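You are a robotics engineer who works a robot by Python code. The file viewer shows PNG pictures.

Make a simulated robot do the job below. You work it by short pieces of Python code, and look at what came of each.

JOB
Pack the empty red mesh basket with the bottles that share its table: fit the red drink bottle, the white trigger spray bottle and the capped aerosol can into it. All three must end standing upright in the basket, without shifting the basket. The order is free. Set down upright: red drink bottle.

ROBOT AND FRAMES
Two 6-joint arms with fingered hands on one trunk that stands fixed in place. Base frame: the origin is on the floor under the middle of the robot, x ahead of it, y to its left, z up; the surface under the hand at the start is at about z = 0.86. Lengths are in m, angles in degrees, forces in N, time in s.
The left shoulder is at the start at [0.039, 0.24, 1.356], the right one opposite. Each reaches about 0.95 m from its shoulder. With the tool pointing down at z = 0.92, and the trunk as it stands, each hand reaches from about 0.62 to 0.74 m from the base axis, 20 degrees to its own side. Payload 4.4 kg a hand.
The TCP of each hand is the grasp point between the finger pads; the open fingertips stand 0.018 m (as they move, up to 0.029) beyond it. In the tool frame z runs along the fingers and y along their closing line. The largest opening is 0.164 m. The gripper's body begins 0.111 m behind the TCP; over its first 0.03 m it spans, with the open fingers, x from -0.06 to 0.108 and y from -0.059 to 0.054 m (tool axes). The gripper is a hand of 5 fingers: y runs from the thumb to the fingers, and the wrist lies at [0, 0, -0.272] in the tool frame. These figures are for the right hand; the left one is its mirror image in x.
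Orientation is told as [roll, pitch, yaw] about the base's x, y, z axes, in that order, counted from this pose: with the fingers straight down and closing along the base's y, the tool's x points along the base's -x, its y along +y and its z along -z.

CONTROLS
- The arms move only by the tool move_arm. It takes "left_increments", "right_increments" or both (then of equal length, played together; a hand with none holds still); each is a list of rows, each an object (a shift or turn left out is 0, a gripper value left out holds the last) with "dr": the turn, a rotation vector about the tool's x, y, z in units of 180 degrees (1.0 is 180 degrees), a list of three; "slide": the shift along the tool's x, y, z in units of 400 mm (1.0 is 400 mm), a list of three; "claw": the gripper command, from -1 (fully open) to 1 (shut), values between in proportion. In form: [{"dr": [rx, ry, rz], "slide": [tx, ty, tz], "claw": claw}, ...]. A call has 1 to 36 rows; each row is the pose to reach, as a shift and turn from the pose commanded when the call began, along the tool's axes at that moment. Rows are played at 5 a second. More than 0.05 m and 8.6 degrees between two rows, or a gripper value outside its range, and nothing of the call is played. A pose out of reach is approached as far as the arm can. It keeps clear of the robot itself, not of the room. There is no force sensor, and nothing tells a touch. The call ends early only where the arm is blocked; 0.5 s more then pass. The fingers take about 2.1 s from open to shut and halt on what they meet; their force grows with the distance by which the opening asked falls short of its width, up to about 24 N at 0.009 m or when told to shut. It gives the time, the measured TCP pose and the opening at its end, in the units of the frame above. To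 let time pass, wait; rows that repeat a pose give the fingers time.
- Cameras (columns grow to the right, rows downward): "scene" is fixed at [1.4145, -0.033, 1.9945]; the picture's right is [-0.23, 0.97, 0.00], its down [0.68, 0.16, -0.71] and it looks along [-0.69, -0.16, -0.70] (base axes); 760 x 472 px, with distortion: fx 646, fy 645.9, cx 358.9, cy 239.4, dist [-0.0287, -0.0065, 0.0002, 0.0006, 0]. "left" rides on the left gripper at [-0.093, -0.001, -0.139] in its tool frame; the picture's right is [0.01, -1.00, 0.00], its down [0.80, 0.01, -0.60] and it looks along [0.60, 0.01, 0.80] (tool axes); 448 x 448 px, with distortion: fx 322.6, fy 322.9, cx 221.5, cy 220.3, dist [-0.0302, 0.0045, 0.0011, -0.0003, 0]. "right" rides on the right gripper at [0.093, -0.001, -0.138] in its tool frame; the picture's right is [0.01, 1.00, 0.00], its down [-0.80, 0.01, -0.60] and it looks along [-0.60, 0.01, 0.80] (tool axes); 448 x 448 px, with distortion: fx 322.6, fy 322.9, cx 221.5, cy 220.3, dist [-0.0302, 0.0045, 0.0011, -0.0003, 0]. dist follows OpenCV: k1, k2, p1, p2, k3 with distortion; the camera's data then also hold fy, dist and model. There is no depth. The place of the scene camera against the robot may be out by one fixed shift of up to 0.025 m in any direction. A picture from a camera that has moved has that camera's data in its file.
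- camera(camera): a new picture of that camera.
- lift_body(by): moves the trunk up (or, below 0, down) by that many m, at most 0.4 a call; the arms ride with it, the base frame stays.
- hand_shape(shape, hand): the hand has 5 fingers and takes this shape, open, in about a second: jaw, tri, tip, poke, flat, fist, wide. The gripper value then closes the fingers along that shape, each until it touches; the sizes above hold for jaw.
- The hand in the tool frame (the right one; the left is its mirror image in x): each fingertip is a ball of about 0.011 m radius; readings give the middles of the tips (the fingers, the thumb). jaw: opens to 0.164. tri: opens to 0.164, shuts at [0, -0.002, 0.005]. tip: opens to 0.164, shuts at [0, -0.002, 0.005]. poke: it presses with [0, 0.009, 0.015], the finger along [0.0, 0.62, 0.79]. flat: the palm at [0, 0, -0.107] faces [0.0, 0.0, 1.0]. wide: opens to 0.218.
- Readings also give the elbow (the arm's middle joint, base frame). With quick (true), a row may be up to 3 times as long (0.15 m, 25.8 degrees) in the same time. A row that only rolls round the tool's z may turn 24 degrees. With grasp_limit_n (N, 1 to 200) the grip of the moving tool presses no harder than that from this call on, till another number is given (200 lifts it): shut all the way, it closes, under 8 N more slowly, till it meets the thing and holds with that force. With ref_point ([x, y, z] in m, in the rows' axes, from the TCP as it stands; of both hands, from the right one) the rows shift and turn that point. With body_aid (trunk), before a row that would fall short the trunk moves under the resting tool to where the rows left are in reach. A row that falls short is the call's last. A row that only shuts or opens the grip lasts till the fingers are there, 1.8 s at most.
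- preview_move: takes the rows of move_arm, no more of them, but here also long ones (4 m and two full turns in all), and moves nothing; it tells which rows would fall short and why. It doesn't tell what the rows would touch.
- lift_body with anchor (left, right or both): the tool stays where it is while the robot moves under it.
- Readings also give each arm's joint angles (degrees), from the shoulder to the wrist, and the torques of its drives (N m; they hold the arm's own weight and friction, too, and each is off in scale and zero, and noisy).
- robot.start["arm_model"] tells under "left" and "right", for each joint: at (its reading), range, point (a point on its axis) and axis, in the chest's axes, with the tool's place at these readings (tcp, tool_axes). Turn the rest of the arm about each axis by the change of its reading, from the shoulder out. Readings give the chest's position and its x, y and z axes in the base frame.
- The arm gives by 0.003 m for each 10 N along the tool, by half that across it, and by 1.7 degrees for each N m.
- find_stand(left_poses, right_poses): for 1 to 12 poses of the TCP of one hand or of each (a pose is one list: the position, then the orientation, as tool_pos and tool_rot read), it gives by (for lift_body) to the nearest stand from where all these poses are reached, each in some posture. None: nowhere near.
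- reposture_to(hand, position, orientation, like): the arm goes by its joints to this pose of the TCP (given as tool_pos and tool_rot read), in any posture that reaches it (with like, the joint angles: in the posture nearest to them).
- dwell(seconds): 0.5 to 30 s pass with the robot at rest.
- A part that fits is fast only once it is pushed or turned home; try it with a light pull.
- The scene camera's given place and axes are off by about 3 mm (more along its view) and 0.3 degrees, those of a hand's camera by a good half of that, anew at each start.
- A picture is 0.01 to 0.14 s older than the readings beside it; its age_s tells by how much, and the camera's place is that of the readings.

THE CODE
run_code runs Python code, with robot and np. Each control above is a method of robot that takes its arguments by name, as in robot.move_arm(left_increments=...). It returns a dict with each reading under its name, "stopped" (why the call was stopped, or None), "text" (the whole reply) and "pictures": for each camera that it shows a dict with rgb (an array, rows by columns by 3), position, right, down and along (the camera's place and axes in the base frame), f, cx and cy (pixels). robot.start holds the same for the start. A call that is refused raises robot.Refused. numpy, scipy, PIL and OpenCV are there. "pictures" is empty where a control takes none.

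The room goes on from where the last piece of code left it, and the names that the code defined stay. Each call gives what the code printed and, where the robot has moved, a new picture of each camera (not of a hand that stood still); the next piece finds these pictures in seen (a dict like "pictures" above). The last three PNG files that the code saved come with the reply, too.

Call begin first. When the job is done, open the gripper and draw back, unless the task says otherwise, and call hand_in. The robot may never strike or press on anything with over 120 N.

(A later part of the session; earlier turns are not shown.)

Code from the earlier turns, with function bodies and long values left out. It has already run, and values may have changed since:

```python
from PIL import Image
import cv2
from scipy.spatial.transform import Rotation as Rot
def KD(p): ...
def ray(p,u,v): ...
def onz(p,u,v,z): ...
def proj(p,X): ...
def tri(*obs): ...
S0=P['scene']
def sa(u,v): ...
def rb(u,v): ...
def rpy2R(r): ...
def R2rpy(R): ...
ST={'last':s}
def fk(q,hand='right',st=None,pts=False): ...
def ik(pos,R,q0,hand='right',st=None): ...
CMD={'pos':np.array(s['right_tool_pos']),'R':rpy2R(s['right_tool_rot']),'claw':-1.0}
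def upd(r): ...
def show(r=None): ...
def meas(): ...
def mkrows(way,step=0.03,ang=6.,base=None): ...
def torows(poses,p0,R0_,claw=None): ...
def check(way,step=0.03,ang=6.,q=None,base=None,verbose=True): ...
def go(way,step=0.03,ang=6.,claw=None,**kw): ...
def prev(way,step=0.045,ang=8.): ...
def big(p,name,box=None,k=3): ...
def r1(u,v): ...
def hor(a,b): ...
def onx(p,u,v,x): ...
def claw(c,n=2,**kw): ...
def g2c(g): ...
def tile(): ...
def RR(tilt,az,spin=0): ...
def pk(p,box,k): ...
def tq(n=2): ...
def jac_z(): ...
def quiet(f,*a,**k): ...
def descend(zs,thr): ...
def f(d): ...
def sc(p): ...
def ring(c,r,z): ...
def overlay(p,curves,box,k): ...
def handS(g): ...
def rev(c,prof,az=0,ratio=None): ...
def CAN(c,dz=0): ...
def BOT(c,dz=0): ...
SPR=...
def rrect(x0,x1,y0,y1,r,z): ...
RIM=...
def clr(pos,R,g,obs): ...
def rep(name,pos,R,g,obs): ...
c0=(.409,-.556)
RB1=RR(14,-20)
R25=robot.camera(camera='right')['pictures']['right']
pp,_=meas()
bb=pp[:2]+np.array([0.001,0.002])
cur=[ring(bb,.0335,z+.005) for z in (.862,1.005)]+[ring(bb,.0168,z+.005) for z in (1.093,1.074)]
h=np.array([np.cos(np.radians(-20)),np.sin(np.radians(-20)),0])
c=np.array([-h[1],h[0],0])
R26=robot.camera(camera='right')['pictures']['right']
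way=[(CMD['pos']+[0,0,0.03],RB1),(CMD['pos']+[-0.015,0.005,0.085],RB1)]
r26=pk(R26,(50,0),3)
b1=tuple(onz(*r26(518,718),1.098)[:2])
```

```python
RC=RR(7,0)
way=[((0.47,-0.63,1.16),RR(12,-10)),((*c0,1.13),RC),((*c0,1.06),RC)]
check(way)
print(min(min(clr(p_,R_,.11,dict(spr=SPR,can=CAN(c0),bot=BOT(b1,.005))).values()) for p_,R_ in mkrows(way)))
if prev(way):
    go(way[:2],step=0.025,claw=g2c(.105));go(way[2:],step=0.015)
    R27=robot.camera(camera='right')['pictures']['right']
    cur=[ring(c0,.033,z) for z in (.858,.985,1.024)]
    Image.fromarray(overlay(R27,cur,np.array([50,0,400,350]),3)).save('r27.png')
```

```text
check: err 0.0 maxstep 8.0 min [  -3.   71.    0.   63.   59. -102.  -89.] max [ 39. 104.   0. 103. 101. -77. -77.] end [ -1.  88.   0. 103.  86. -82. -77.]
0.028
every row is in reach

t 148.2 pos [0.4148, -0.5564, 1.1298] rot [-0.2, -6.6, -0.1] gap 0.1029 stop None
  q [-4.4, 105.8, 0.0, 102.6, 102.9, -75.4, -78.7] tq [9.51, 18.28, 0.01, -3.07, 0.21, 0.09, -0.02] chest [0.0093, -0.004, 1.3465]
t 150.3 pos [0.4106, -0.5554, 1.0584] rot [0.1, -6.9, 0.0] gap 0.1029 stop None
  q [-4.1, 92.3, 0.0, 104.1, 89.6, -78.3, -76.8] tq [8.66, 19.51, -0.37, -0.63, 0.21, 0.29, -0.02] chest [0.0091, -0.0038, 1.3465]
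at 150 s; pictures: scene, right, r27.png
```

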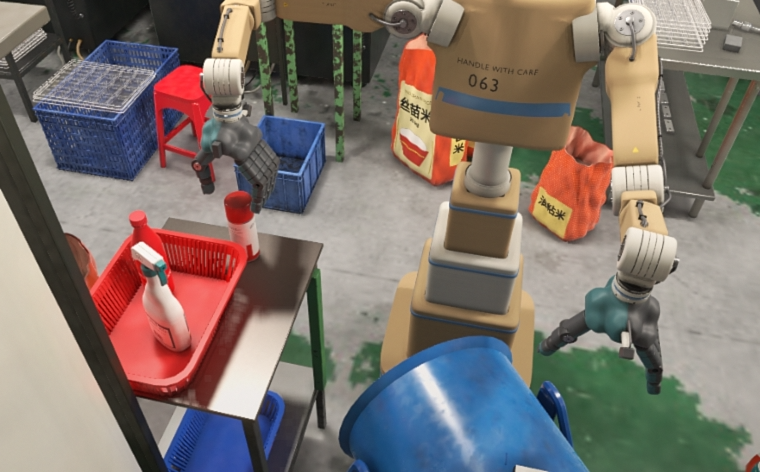

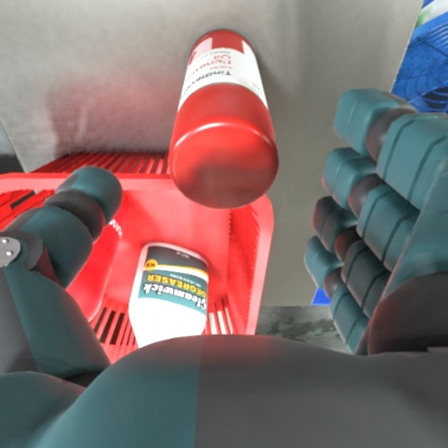

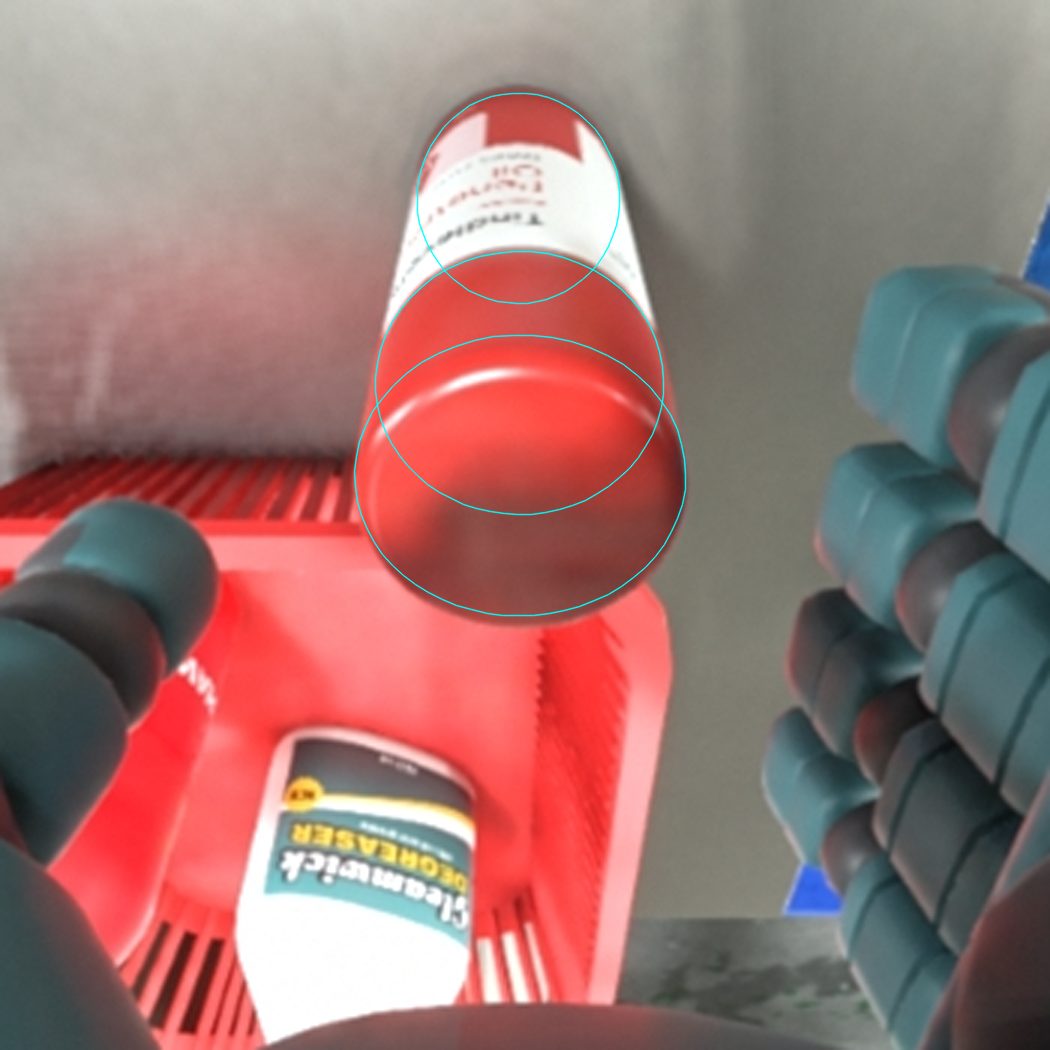

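```python
way=[((c0[0],c0[1]-0.0015,0.973),RC)]
if prev(way):
    go(way,step=0.010)
    for g in (0.080,0.070,0.064,0.058,0.05): claw(g2c(g))
    claw(1.0);show()
    R28=robot.camera(camera='right')['pictures']['right']
    go([(CMD['pos']+[0,0,0.02],RC)],step=0.004)
    upd(robot.dwell(seconds=1.0));show()
    R29=robot.camera(camera='right')['pictures']['right']
    Image.fromarray(np.hstack([overlay(R28,cur,np.array([100,0,350,350]),3),overlay(R29,[c+[0,0,.02] for c in cur],np.array([100,0,350,350]),3)])).save('r28.png')
```

```text
every row is in reach

t 153.2 pos [0.4087, -0.5564, 0.9736] rot [0.1, -6.9, 0.1] gap 0.1029 stop None
  q [-2.6, 75.0, 0.0, 101.5, 73.5, -83.1, -79.6] tq [9.12, 18.37, -0.26, 1.51, 0.04, 0.16, 0.0] chest [0.0091, -0.0037, 1.3465]
claw 0.024390243902439046 gap 0.0787 tips [[0.0429, 0.0511, 0.0057], [0.0133, 0.0504, 0.0068], [-0.0141, 0.0505, 0.0062], [-0.0431, 0.0504, 0.0059], [-0.0007, -0.0534, 0.0031]] None
claw 0.14634146341463405 gap 0.0688 tips [[0.0432, 0.0456, 0.0058], [0.0139, 0.0459, 0.0062], [-0.0134, 0.0457, 0.0061], [-0.0424, 0.0462, 0.0058], [-0.0001, -0.0473, 0.0027]] None
claw 0.2195121951219512 gap 0.0635 tips [[0.0432, 0.0435, 0.0071], [0.0139, 0.0427, 0.007], [-0.014, 0.043, 0.0075], [-0.043, 0.0432, 0.0067], [0.0, -0.0454, 0.0031]] None
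claw 0.29268292682926833 gap 0.0586 tips [[0.0431, 0.0409, 0.0068], [0.0138, 0.0414, 0.007], [-0.0133, 0.0419, 0.007], [-0.0433, 0.0407, 0.006], [0.0002, -0.0429, 0.0031]] None
claw 0.3902439024390244 gap 0.058 tips [[0.043, 0.041, 0.0066], [0.014, 0.041, 0.0056], [-0.014, 0.0415, 0.0055], [-0.0428, 0.0409, 0.0056], [0.0, -0.0419, 0.0032]] None
claw 1.0 gap 0.058 tips [[0.043, 0.041, 0.0066], [0.014, 0.041, 0.0056], [-0.014, 0.0415, 0.0055], [-0.0428, 0.0409, 0.0056], [0.0, -0.0419, 0.0032]] None
t 159.5 pos [0.4085, -0.5567, 0.9731] rot [0.1, -7.0, 0.1] gap 0.058 stop None
  q [-2.7, 75.0, 0.0, 101.4, 73.5, -83.0, -79.7] tq [8.95, 19.17, -0.22, 2.17, 0.03, 0.28, -0.03] chest [0.0092, -0.0039, 1.3465]
t 161.1 pos [0.4085, -0.5576, 0.9938] rot [0.0, -7.0, 0.1] gap 0.0578 stop None
  q [-2.8, 78.7, 0.0, 102.4, 76.9, -82.4, -78.5] tq [9.39, 20.32, -0.39, 1.63, 0.16, 0.41, -0.03] chest [0.0094, -0.0041, 1.3465]
t 162.1 pos [0.4084, -0.5576, 0.9936] rot [0.0, -7.0, 0.1] gap 0.0578 stop None
  q [-2.8, 78.7, 0.0, 102.4, 76.9, -82.4, -78.5] tq [9.92, 19.84, -0.29, 1.53, 0.07, 0.29, -0.04] chest [0.0094, -0.0041, 1.3465]
at 162 s; pictures: scene, right, r28.png
```

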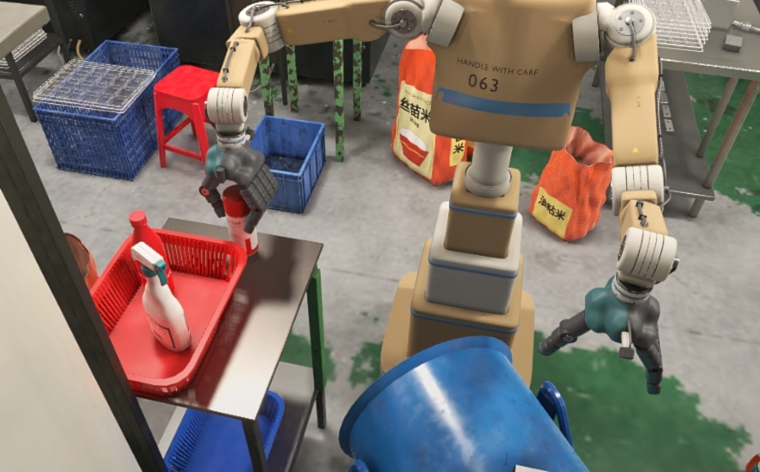

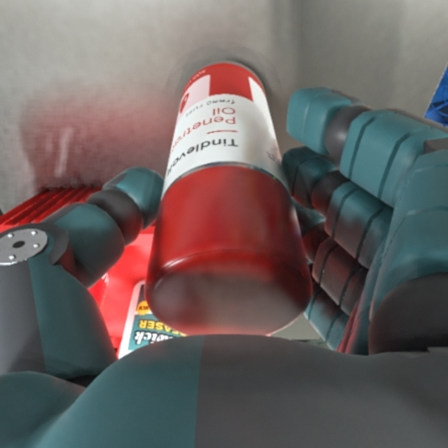

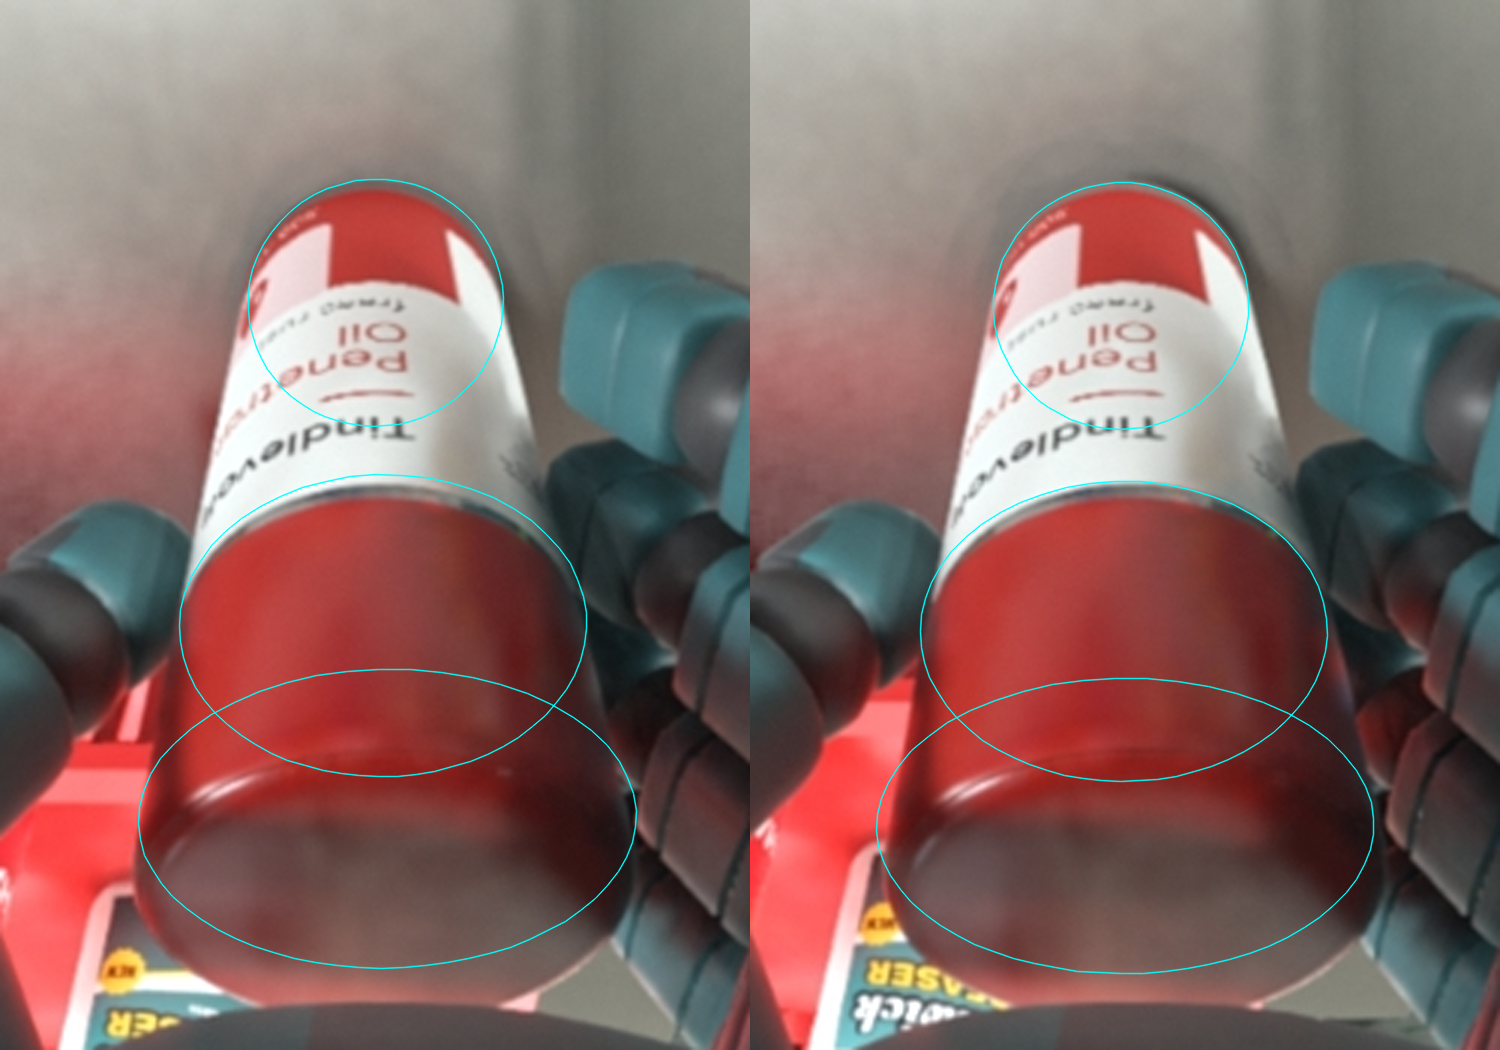

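```python
c1=(.562,-.598);RC1=RR(7,-85)
way=[((.409,-.5575,1.105),RC),((.44,-.57,1.108),RC1),((*c1,1.105),RC1),((*c1,1.0),RC1)]
check(way)
obs=dict(spr=SPR,bot=BOT(b1,.005),rim=RIM)
cl=[clr(p_,R_,.06,obs) for p_,R_ in mkrows(way)];print({k:min(c[k] for c in cl) for k in obs})
if prev(way):
    go(way[:1],step=0.012);go(way[1:3],step=0.012,ang=5)
    R30=robot.camera(camera='right')['pictures']['right']
    big(R30,'r30.png',None,2)
    big(robot.camera(camera='scene')['pictures']['scene'],'s30.png',(70,130,300,400),4)
```

```text
check: err 0.0091 maxstep 8.5 min [  -1.   49.    0.   59.   35. -115.  -78.] max [ 47.  97.   0. 103.  95. -80.   4.] end [  39.   49.    0.   59.   35. -104.  -18.]
{'spr': 0.027, 'bot': 0.028, 'rim': 0.027}
right hand would fall short: row 16, 17 (row 16: joint 5 at its end (1 is at the shoulder); short by 0.043 m and 1.0 degrees; another posture of the arm reaches the last pose; with body_aid the robot looks for a place from which the rows are in reach)
at 162 s; pictures: scene
```

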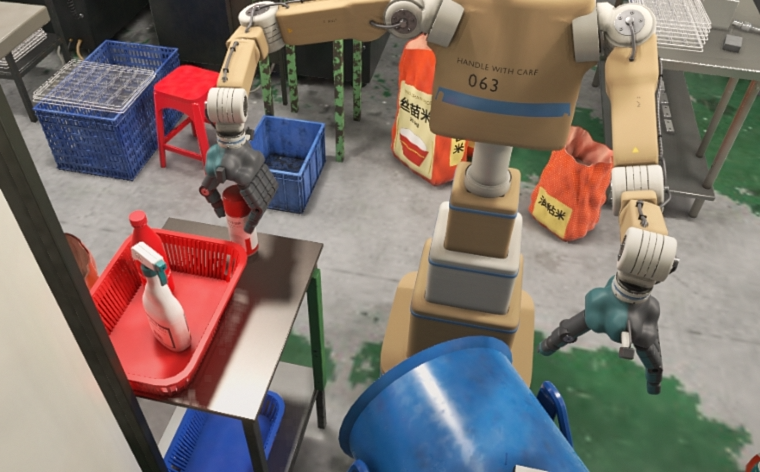

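```python
RC2=Rot.from_euler('y',-6,degrees=True).as_matrix()@RC1
way=[((.409,-.5575,1.105),RC),((.44,-.57,1.106),RC1),((.48,-.58,1.106),RC2),((.557,-.598,1.105),RC2),((*c1,1.035),RC1),((*c1,1.0),RC1)]
check(way)
cl=[clr(p_,R_,.06,obs) for p_,R_ in mkrows(way)];print({k:min(c[k] for c in cl) for k in obs})
if prev(way):
    go(way[:1],step=0.012);go(way[1:4],step=0.012,ang=5)
    R30=robot.camera(camera='right')['pictures']['right']
    big(R30,'r30.png',None,2)
    big(robot.camera(camera='scene')['pictures']['scene'],'s30.png',(70,130,300,400),4)
```

```text
check: err 0.0 maxstep 7.4 min [  -1.   49.    0.   59.   35. -112.  -78.] max [ 41.  97.   0. 103.  95. -80.   4.] end [  39.   49.    0.   59.   35. -104.  -18.]
{'spr': 0.027, 'bot': 0.028, 'rim': 0.027}
every row is in reach

t 164.8 pos [0.4117, -0.5566, 1.1058] rot [0.0, -6.7, 0.0] gap 0.0578 stop None
  q [-5.2, 102.2, 0.0, 103.3, 99.3, -75.1, -78.2] tq [9.93, 20.14, -0.21, -2.6, 0.09, 0.32, -0.02] chest [0.0094, -0.0041, 1.3465]
t 171.1 pos [0.5568, -0.5984, 1.104] rot [5.9, -7.4, -85.5] gap 0.0578 stop None
  q [38.3, 59.3, 0.0, 74.2, 48.0, -110.5, -10.6] tq [18.77, 19.06, -0.34, 5.65, -0.31, 0.55, 0.03] chest [0.0122, -0.0046, 1.3476]
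at 171 s; pictures: scene, right, r30.png, s30.png
```

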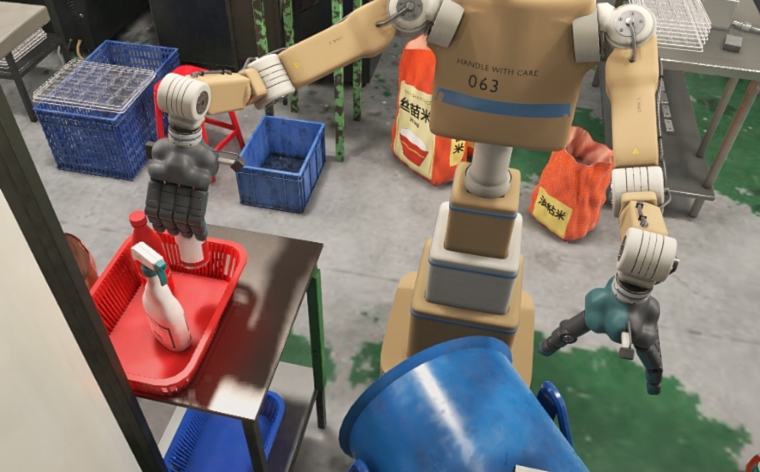

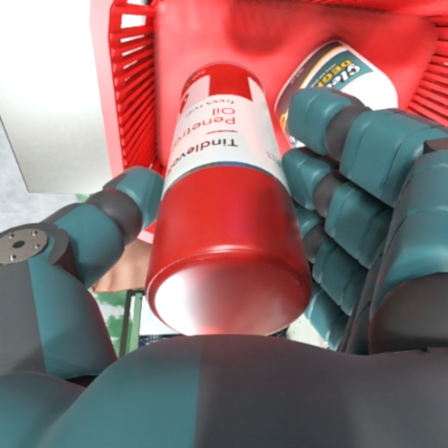

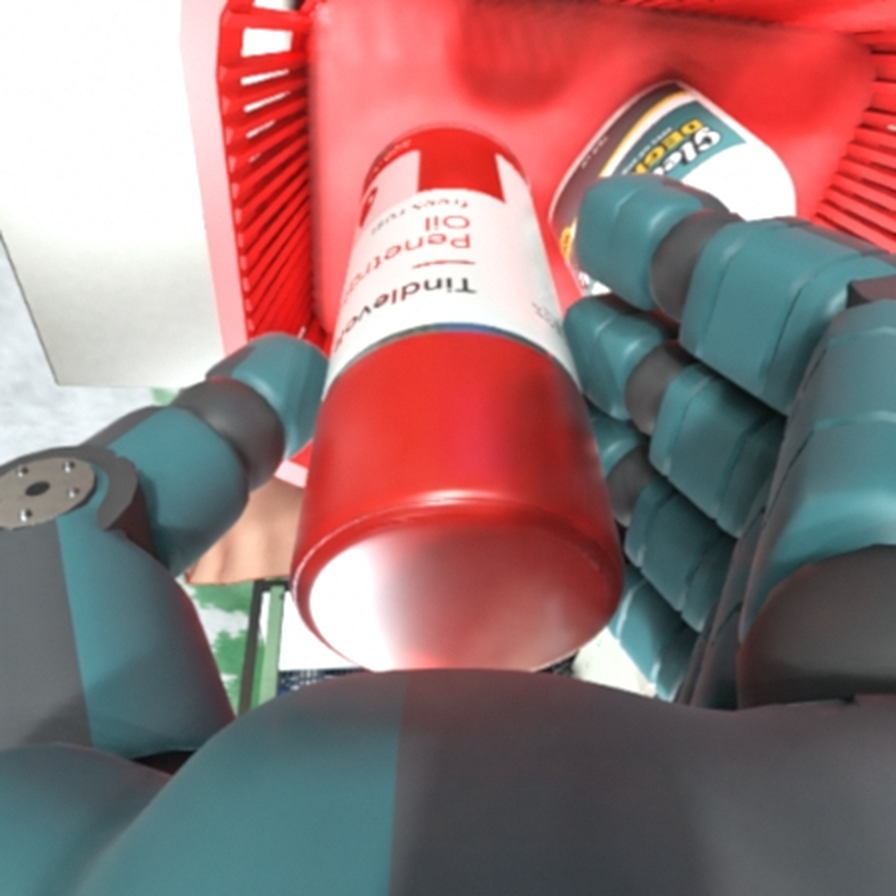

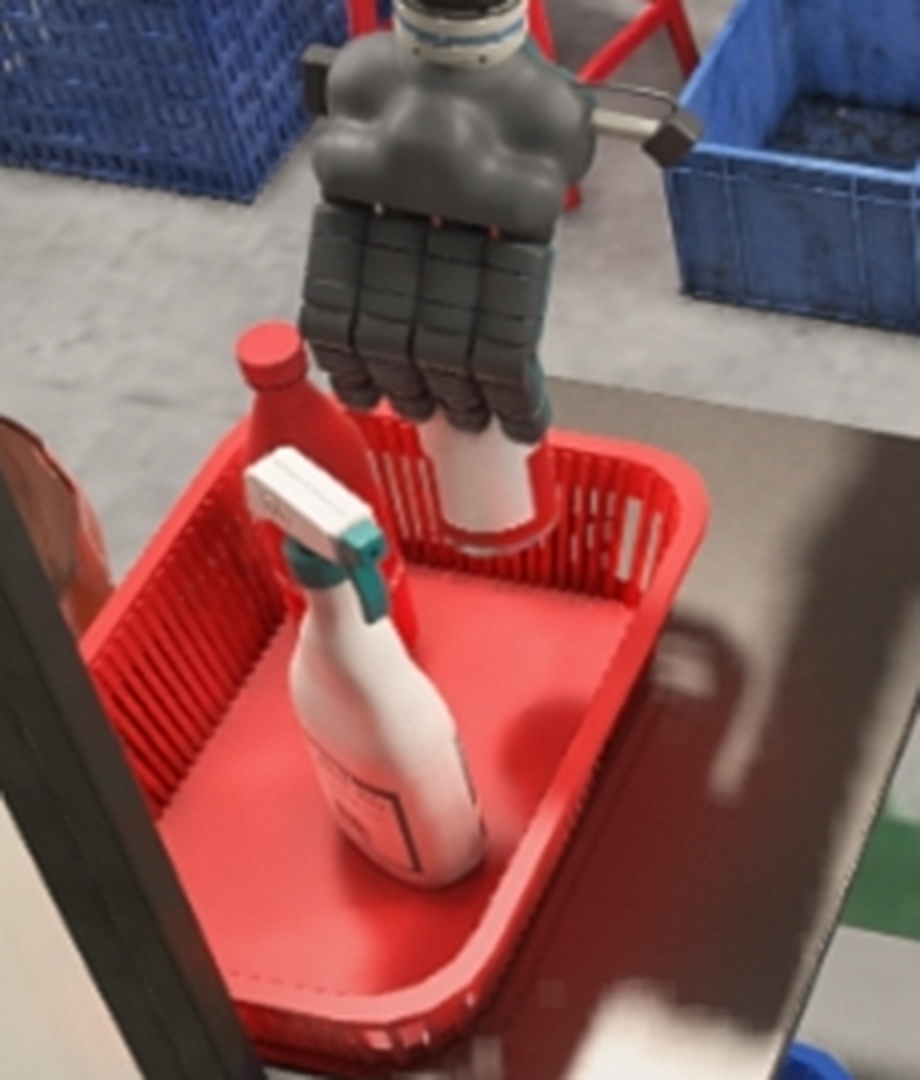

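```python
go(way[4:],step=0.010,ang=2)
print(descend([0.990,0.985,0.982,0.980,0.978,0.976,0.974,0.972],2.3))
R31=robot.camera(camera='right')['pictures']['right']
big(R31,'r31.png',None,2)
big(robot.camera(camera='scene')['pictures']['scene'],'s31.png',(70,130,300,400),4)
```

```text
t 174.0 pos [0.5623, -0.5989, 1.0003] rot [0.0, -7.2, -85.0] gap 0.0578 stop None
  q [37.5, 49.8, 0.0, 63.4, 36.5, -105.2, -16.5] tq [20.57, 18.38, -0.25, 7.4, -0.27, 0.22, -0.03] chest [0.0121, -0.0044, 1.3476]
0.99 meas [0.562, -0.5996, 0.9891] support N 0.0 [20.2 18.4 -0.1  7.1 -0.3  0.2 -0. ] gap 0.0578
0.985 meas [0.562, -0.5978, 0.9847] support N 0.1 [20.1 18.3 -0.1  7.2 -0.3  0.2  0. ] gap 0.0578
0.982 meas [0.561, -0.597, 0.9822] support N 0.2 [20.1 18.4 -0.3  7.  -0.3  0.2 -0. ] gap 0.0578
0.98 meas [0.5624, -0.5976, 0.9801] support N 0.3 [20.  18.2 -0.2  7.2 -0.3  0.2 -0. ] gap 0.0578
0.978 meas [0.5609, -0.5976, 0.9781] support N 0.5 [19.9 18.2 -0.2  7.  -0.3  0.2  0. ] gap 0.0578
0.976 meas [0.5612, -0.5973, 0.9779] support N 3.4 [19.3 15.9 -0.1  6.3 -0.   0.3 -0. ] gap 0.0578
True
at 184 s; pictures: scene, right, r31.png, s31.png
```

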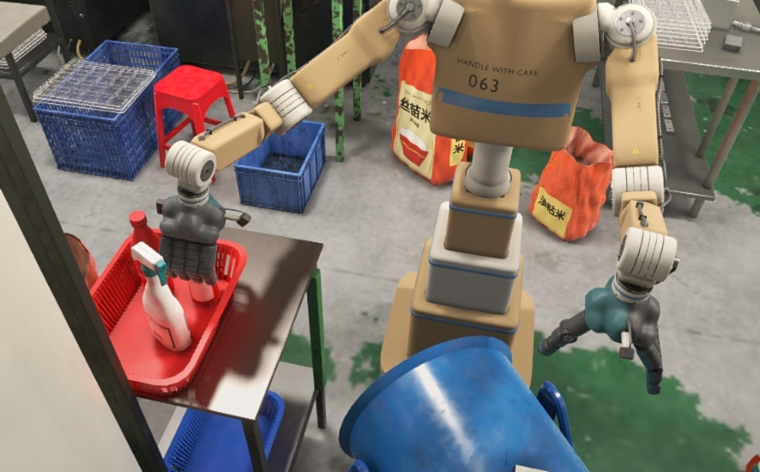

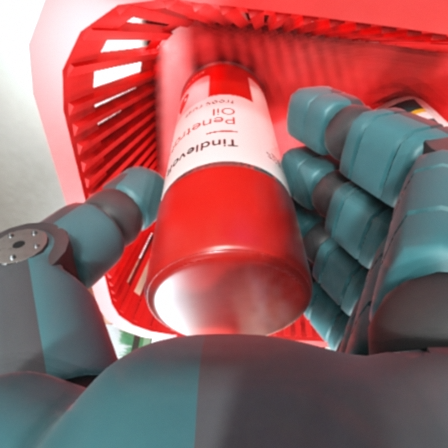

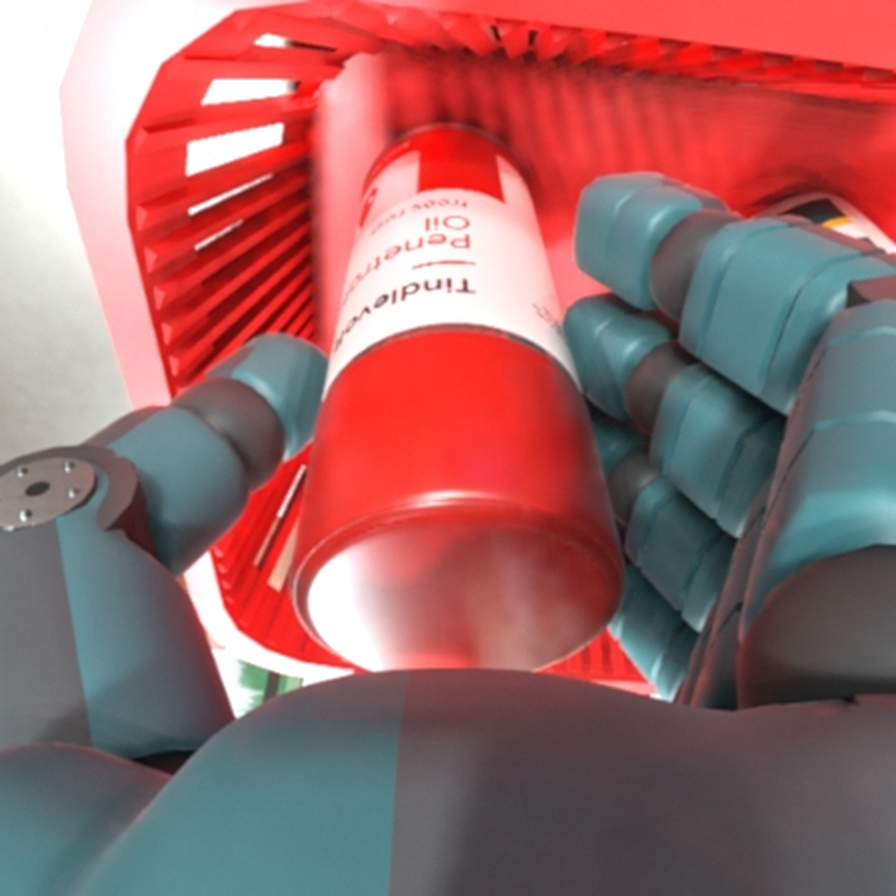

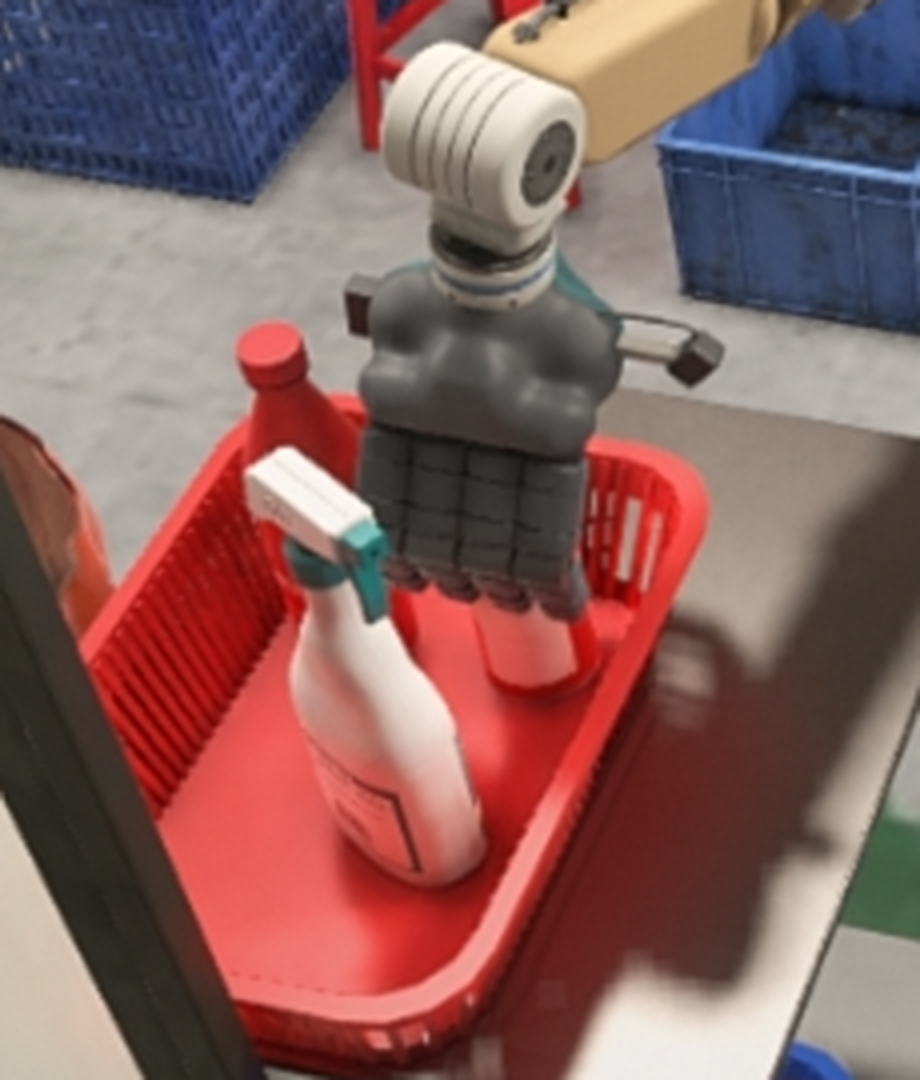

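```python
for g in (0.058,0.063,0.070,0.084): quiet(claw,g2c(g))
way=[((*c1,1.06),RC1),((.556,-.596,1.10),RC2),((.50,-.56,1.16),RR(18,-30,55)),((.45,-.54,1.21),RR(15,0,0))]
check(way)
obs=dict(spr=SPR,bot=BOT(b1,.005),rim=RIM,can=CAN((.563,-.598),.005))
cl=[clr(p_,R_,.084,obs) for p_,R_ in mkrows(way,.01)];print({k:min(c[k] for c in cl) for k in obs}, min(c['can'] for c in cl[10:]))
if prev(way):
    go(way[:2],step=0.010,ang=2);go(way[2:],step=0.02)
    claw(-1.0);upd(robot.dwell(seconds=2.0))
    R32=robot.camera(camera='right')['pictures']['right'];S32=robot.camera(camera='scene')['pictures']['scene']
    big(R32,'r32.png',None,2)
    Image.fromarray(np.hstack([overlay(S0,[],np.array([70,160,330,430]),4),overlay(S32,[],np.array([70,160,330,430]),4)])).resize((1800,935)).save('s32.png')
```

```text
check: err 0.0019 maxstep 10.2 min [   2.   49.    0.   60.   35. -110.  -79.] max [ 43. 111.   0. 102. 108. -72.   8.] end [  2. 111.   0. 101. 108. -74. -79.]
{'spr': 0.022, 'bot': 0.035, 'rim': 0.014, 'can': 0.008} 0.027
every row is in reach

t 191.0 pos [0.5548, -0.595, 1.1007] rot [5.7, -7.2, -85.4] gap 0.0829 stop None
  q [37.9, 58.9, 0.0, 74.6, 47.9, -110.5, -10.3] tq [17.94, 17.48, -0.28, 4.69, -0.3, 0.32, -0.05] chest [0.0119, -0.0028, 1.3468]
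t 195.6 pos [0.4563, -0.5373, 1.2099] rot [-0.1, -14.6, -0.1] gap 0.0829 stop None
  q [5.0, 108.9, 0.0, 101.5, 106.1, -76.1, -77.1] tq [9.94, 19.0, -0.26, -3.86, -0.03, 0.49, 0.03] chest [0.0088, -0.0029, 1.3461]
claw -1.0 gap 0.1639 tips [[0.0422, 0.0941, 0.006], [0.0128, 0.093, 0.0064], [-0.0141, 0.0934, 0.0062], [-0.0429, 0.0936, 0.006], [0.0005, -0.097, 0.0036]] None
at 199 s; pictures: scene, right, r32.png, s32.png
```

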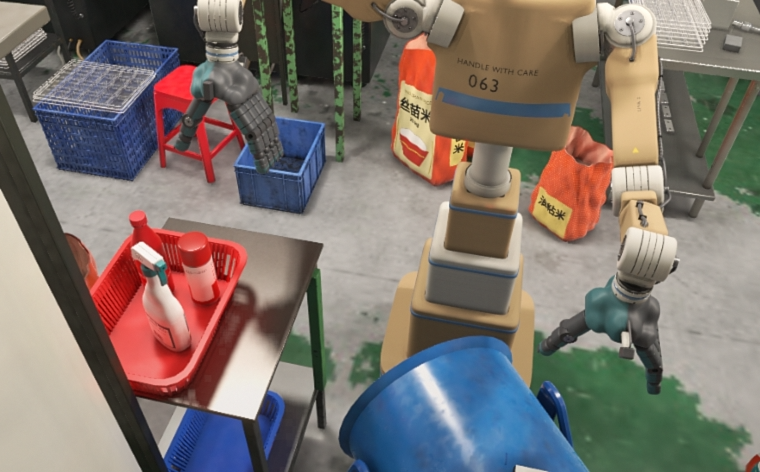

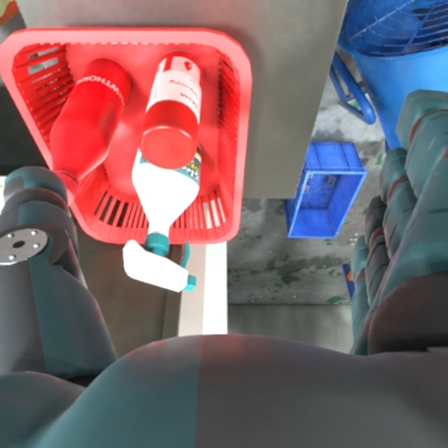

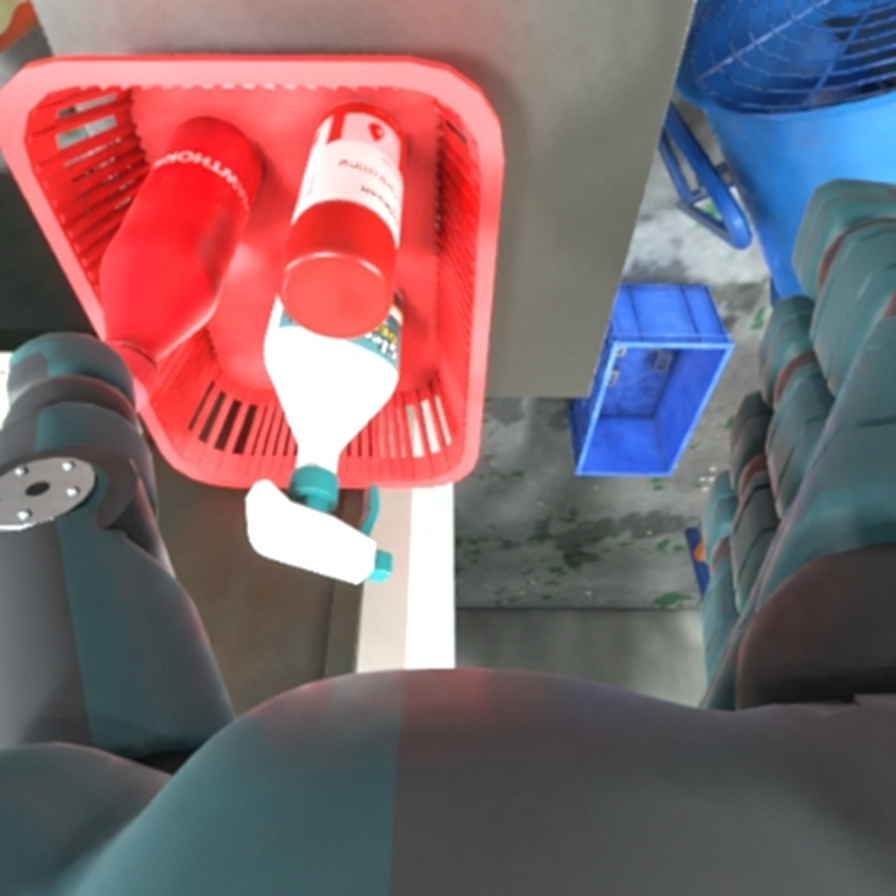

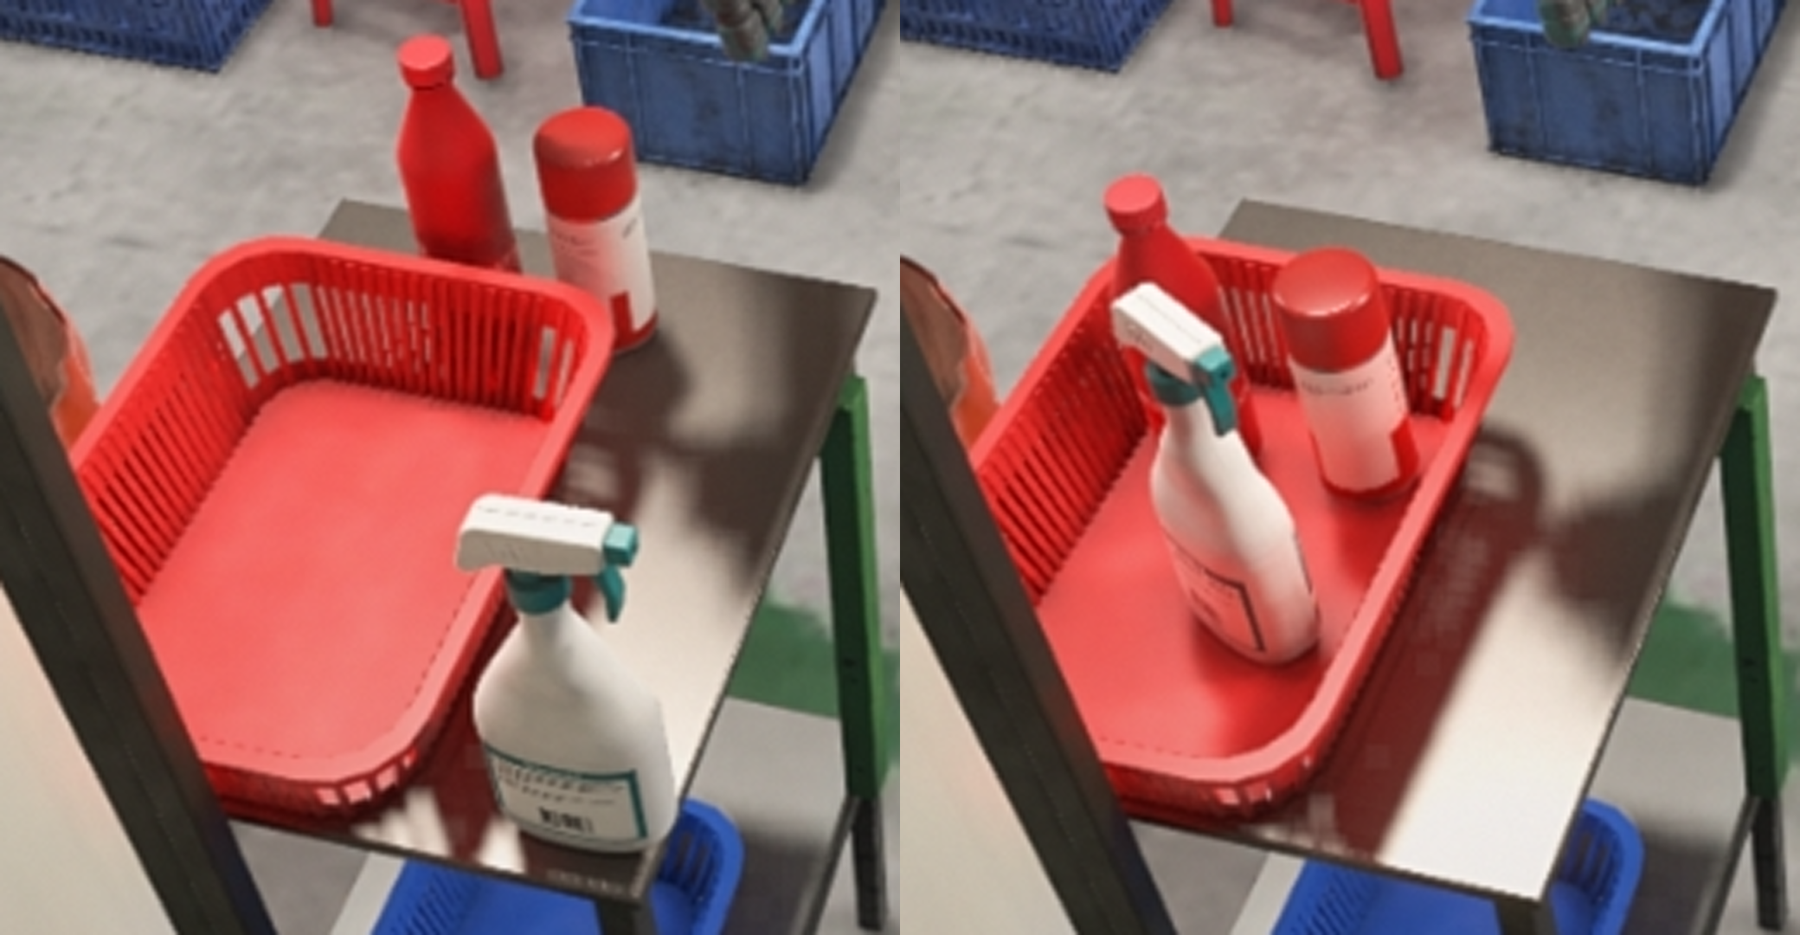

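```python
for name,(x0,y0,x1,y1) in dict(far=(140,375,195,398),left=(92,262,126,310),near=(222,262,240,280)).items():
    a=cv2.resize(S0['rgb'][y0:y1,x0:x1,0],None,fx=4,fy=4,interpolation=cv2.INTER_CUBIC)
    b=cv2.resize(S32['rgb'][y0-5:y1+5,x0-5:x1+5,0],None,fx=4,fy=4,interpolation=cv2.INTER_CUBIC)
    m=cv2.matchTemplate(b,a,cv2.TM_CCOEFF_NORMED);_,v,_,loc=cv2.minMaxLoc(m);print(name,'shift px',(np.array(loc)-20)/4,round(v,2))
cc=(.562,-.598)
cur=[ring(cc,.033,z) for z in (.863,.99,1.031)]+[ring(b1,.0335,z) for z in (.865,1.01)]+[ring(b1,.0168,1.098),ring((.692,-.624),.016,1.08),np.array([[.692,-.624,.863],[.692,-.624,1.135]])]
Image.fromarray(np.hstack([overlay(R32,cur,np.array([0,10,270,310]),3),overlay(sc(S32),cur,np.array([90,195,260,375]),5)])).save('fin.png')
print(clr(*meas(),.164,obs))
```

```text
far shift px [0.25 0.25] 0.94
left shift px [-0.5 -0.5] 0.7
near shift px [0.5 0. ] 0.86
{'spr': 0.205, 'bot': 0.148, 'rim': 0.227, 'can': 0.176}
at 199 s; pictures: fin.png
```

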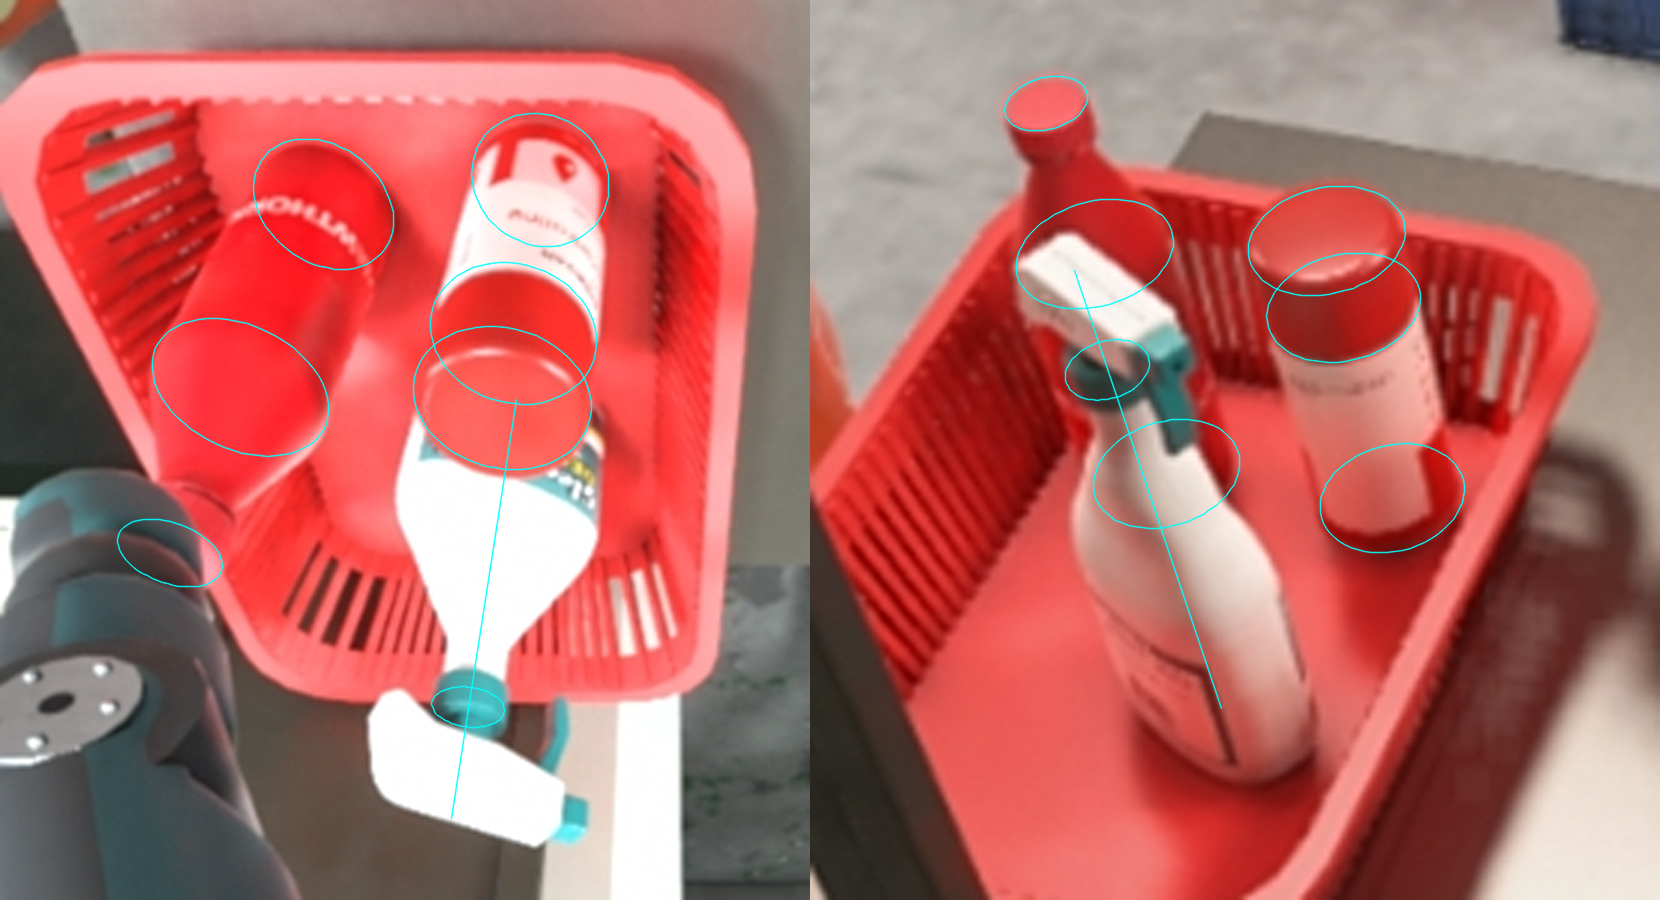

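Request:
hand_in()

```text
Handed in.
```

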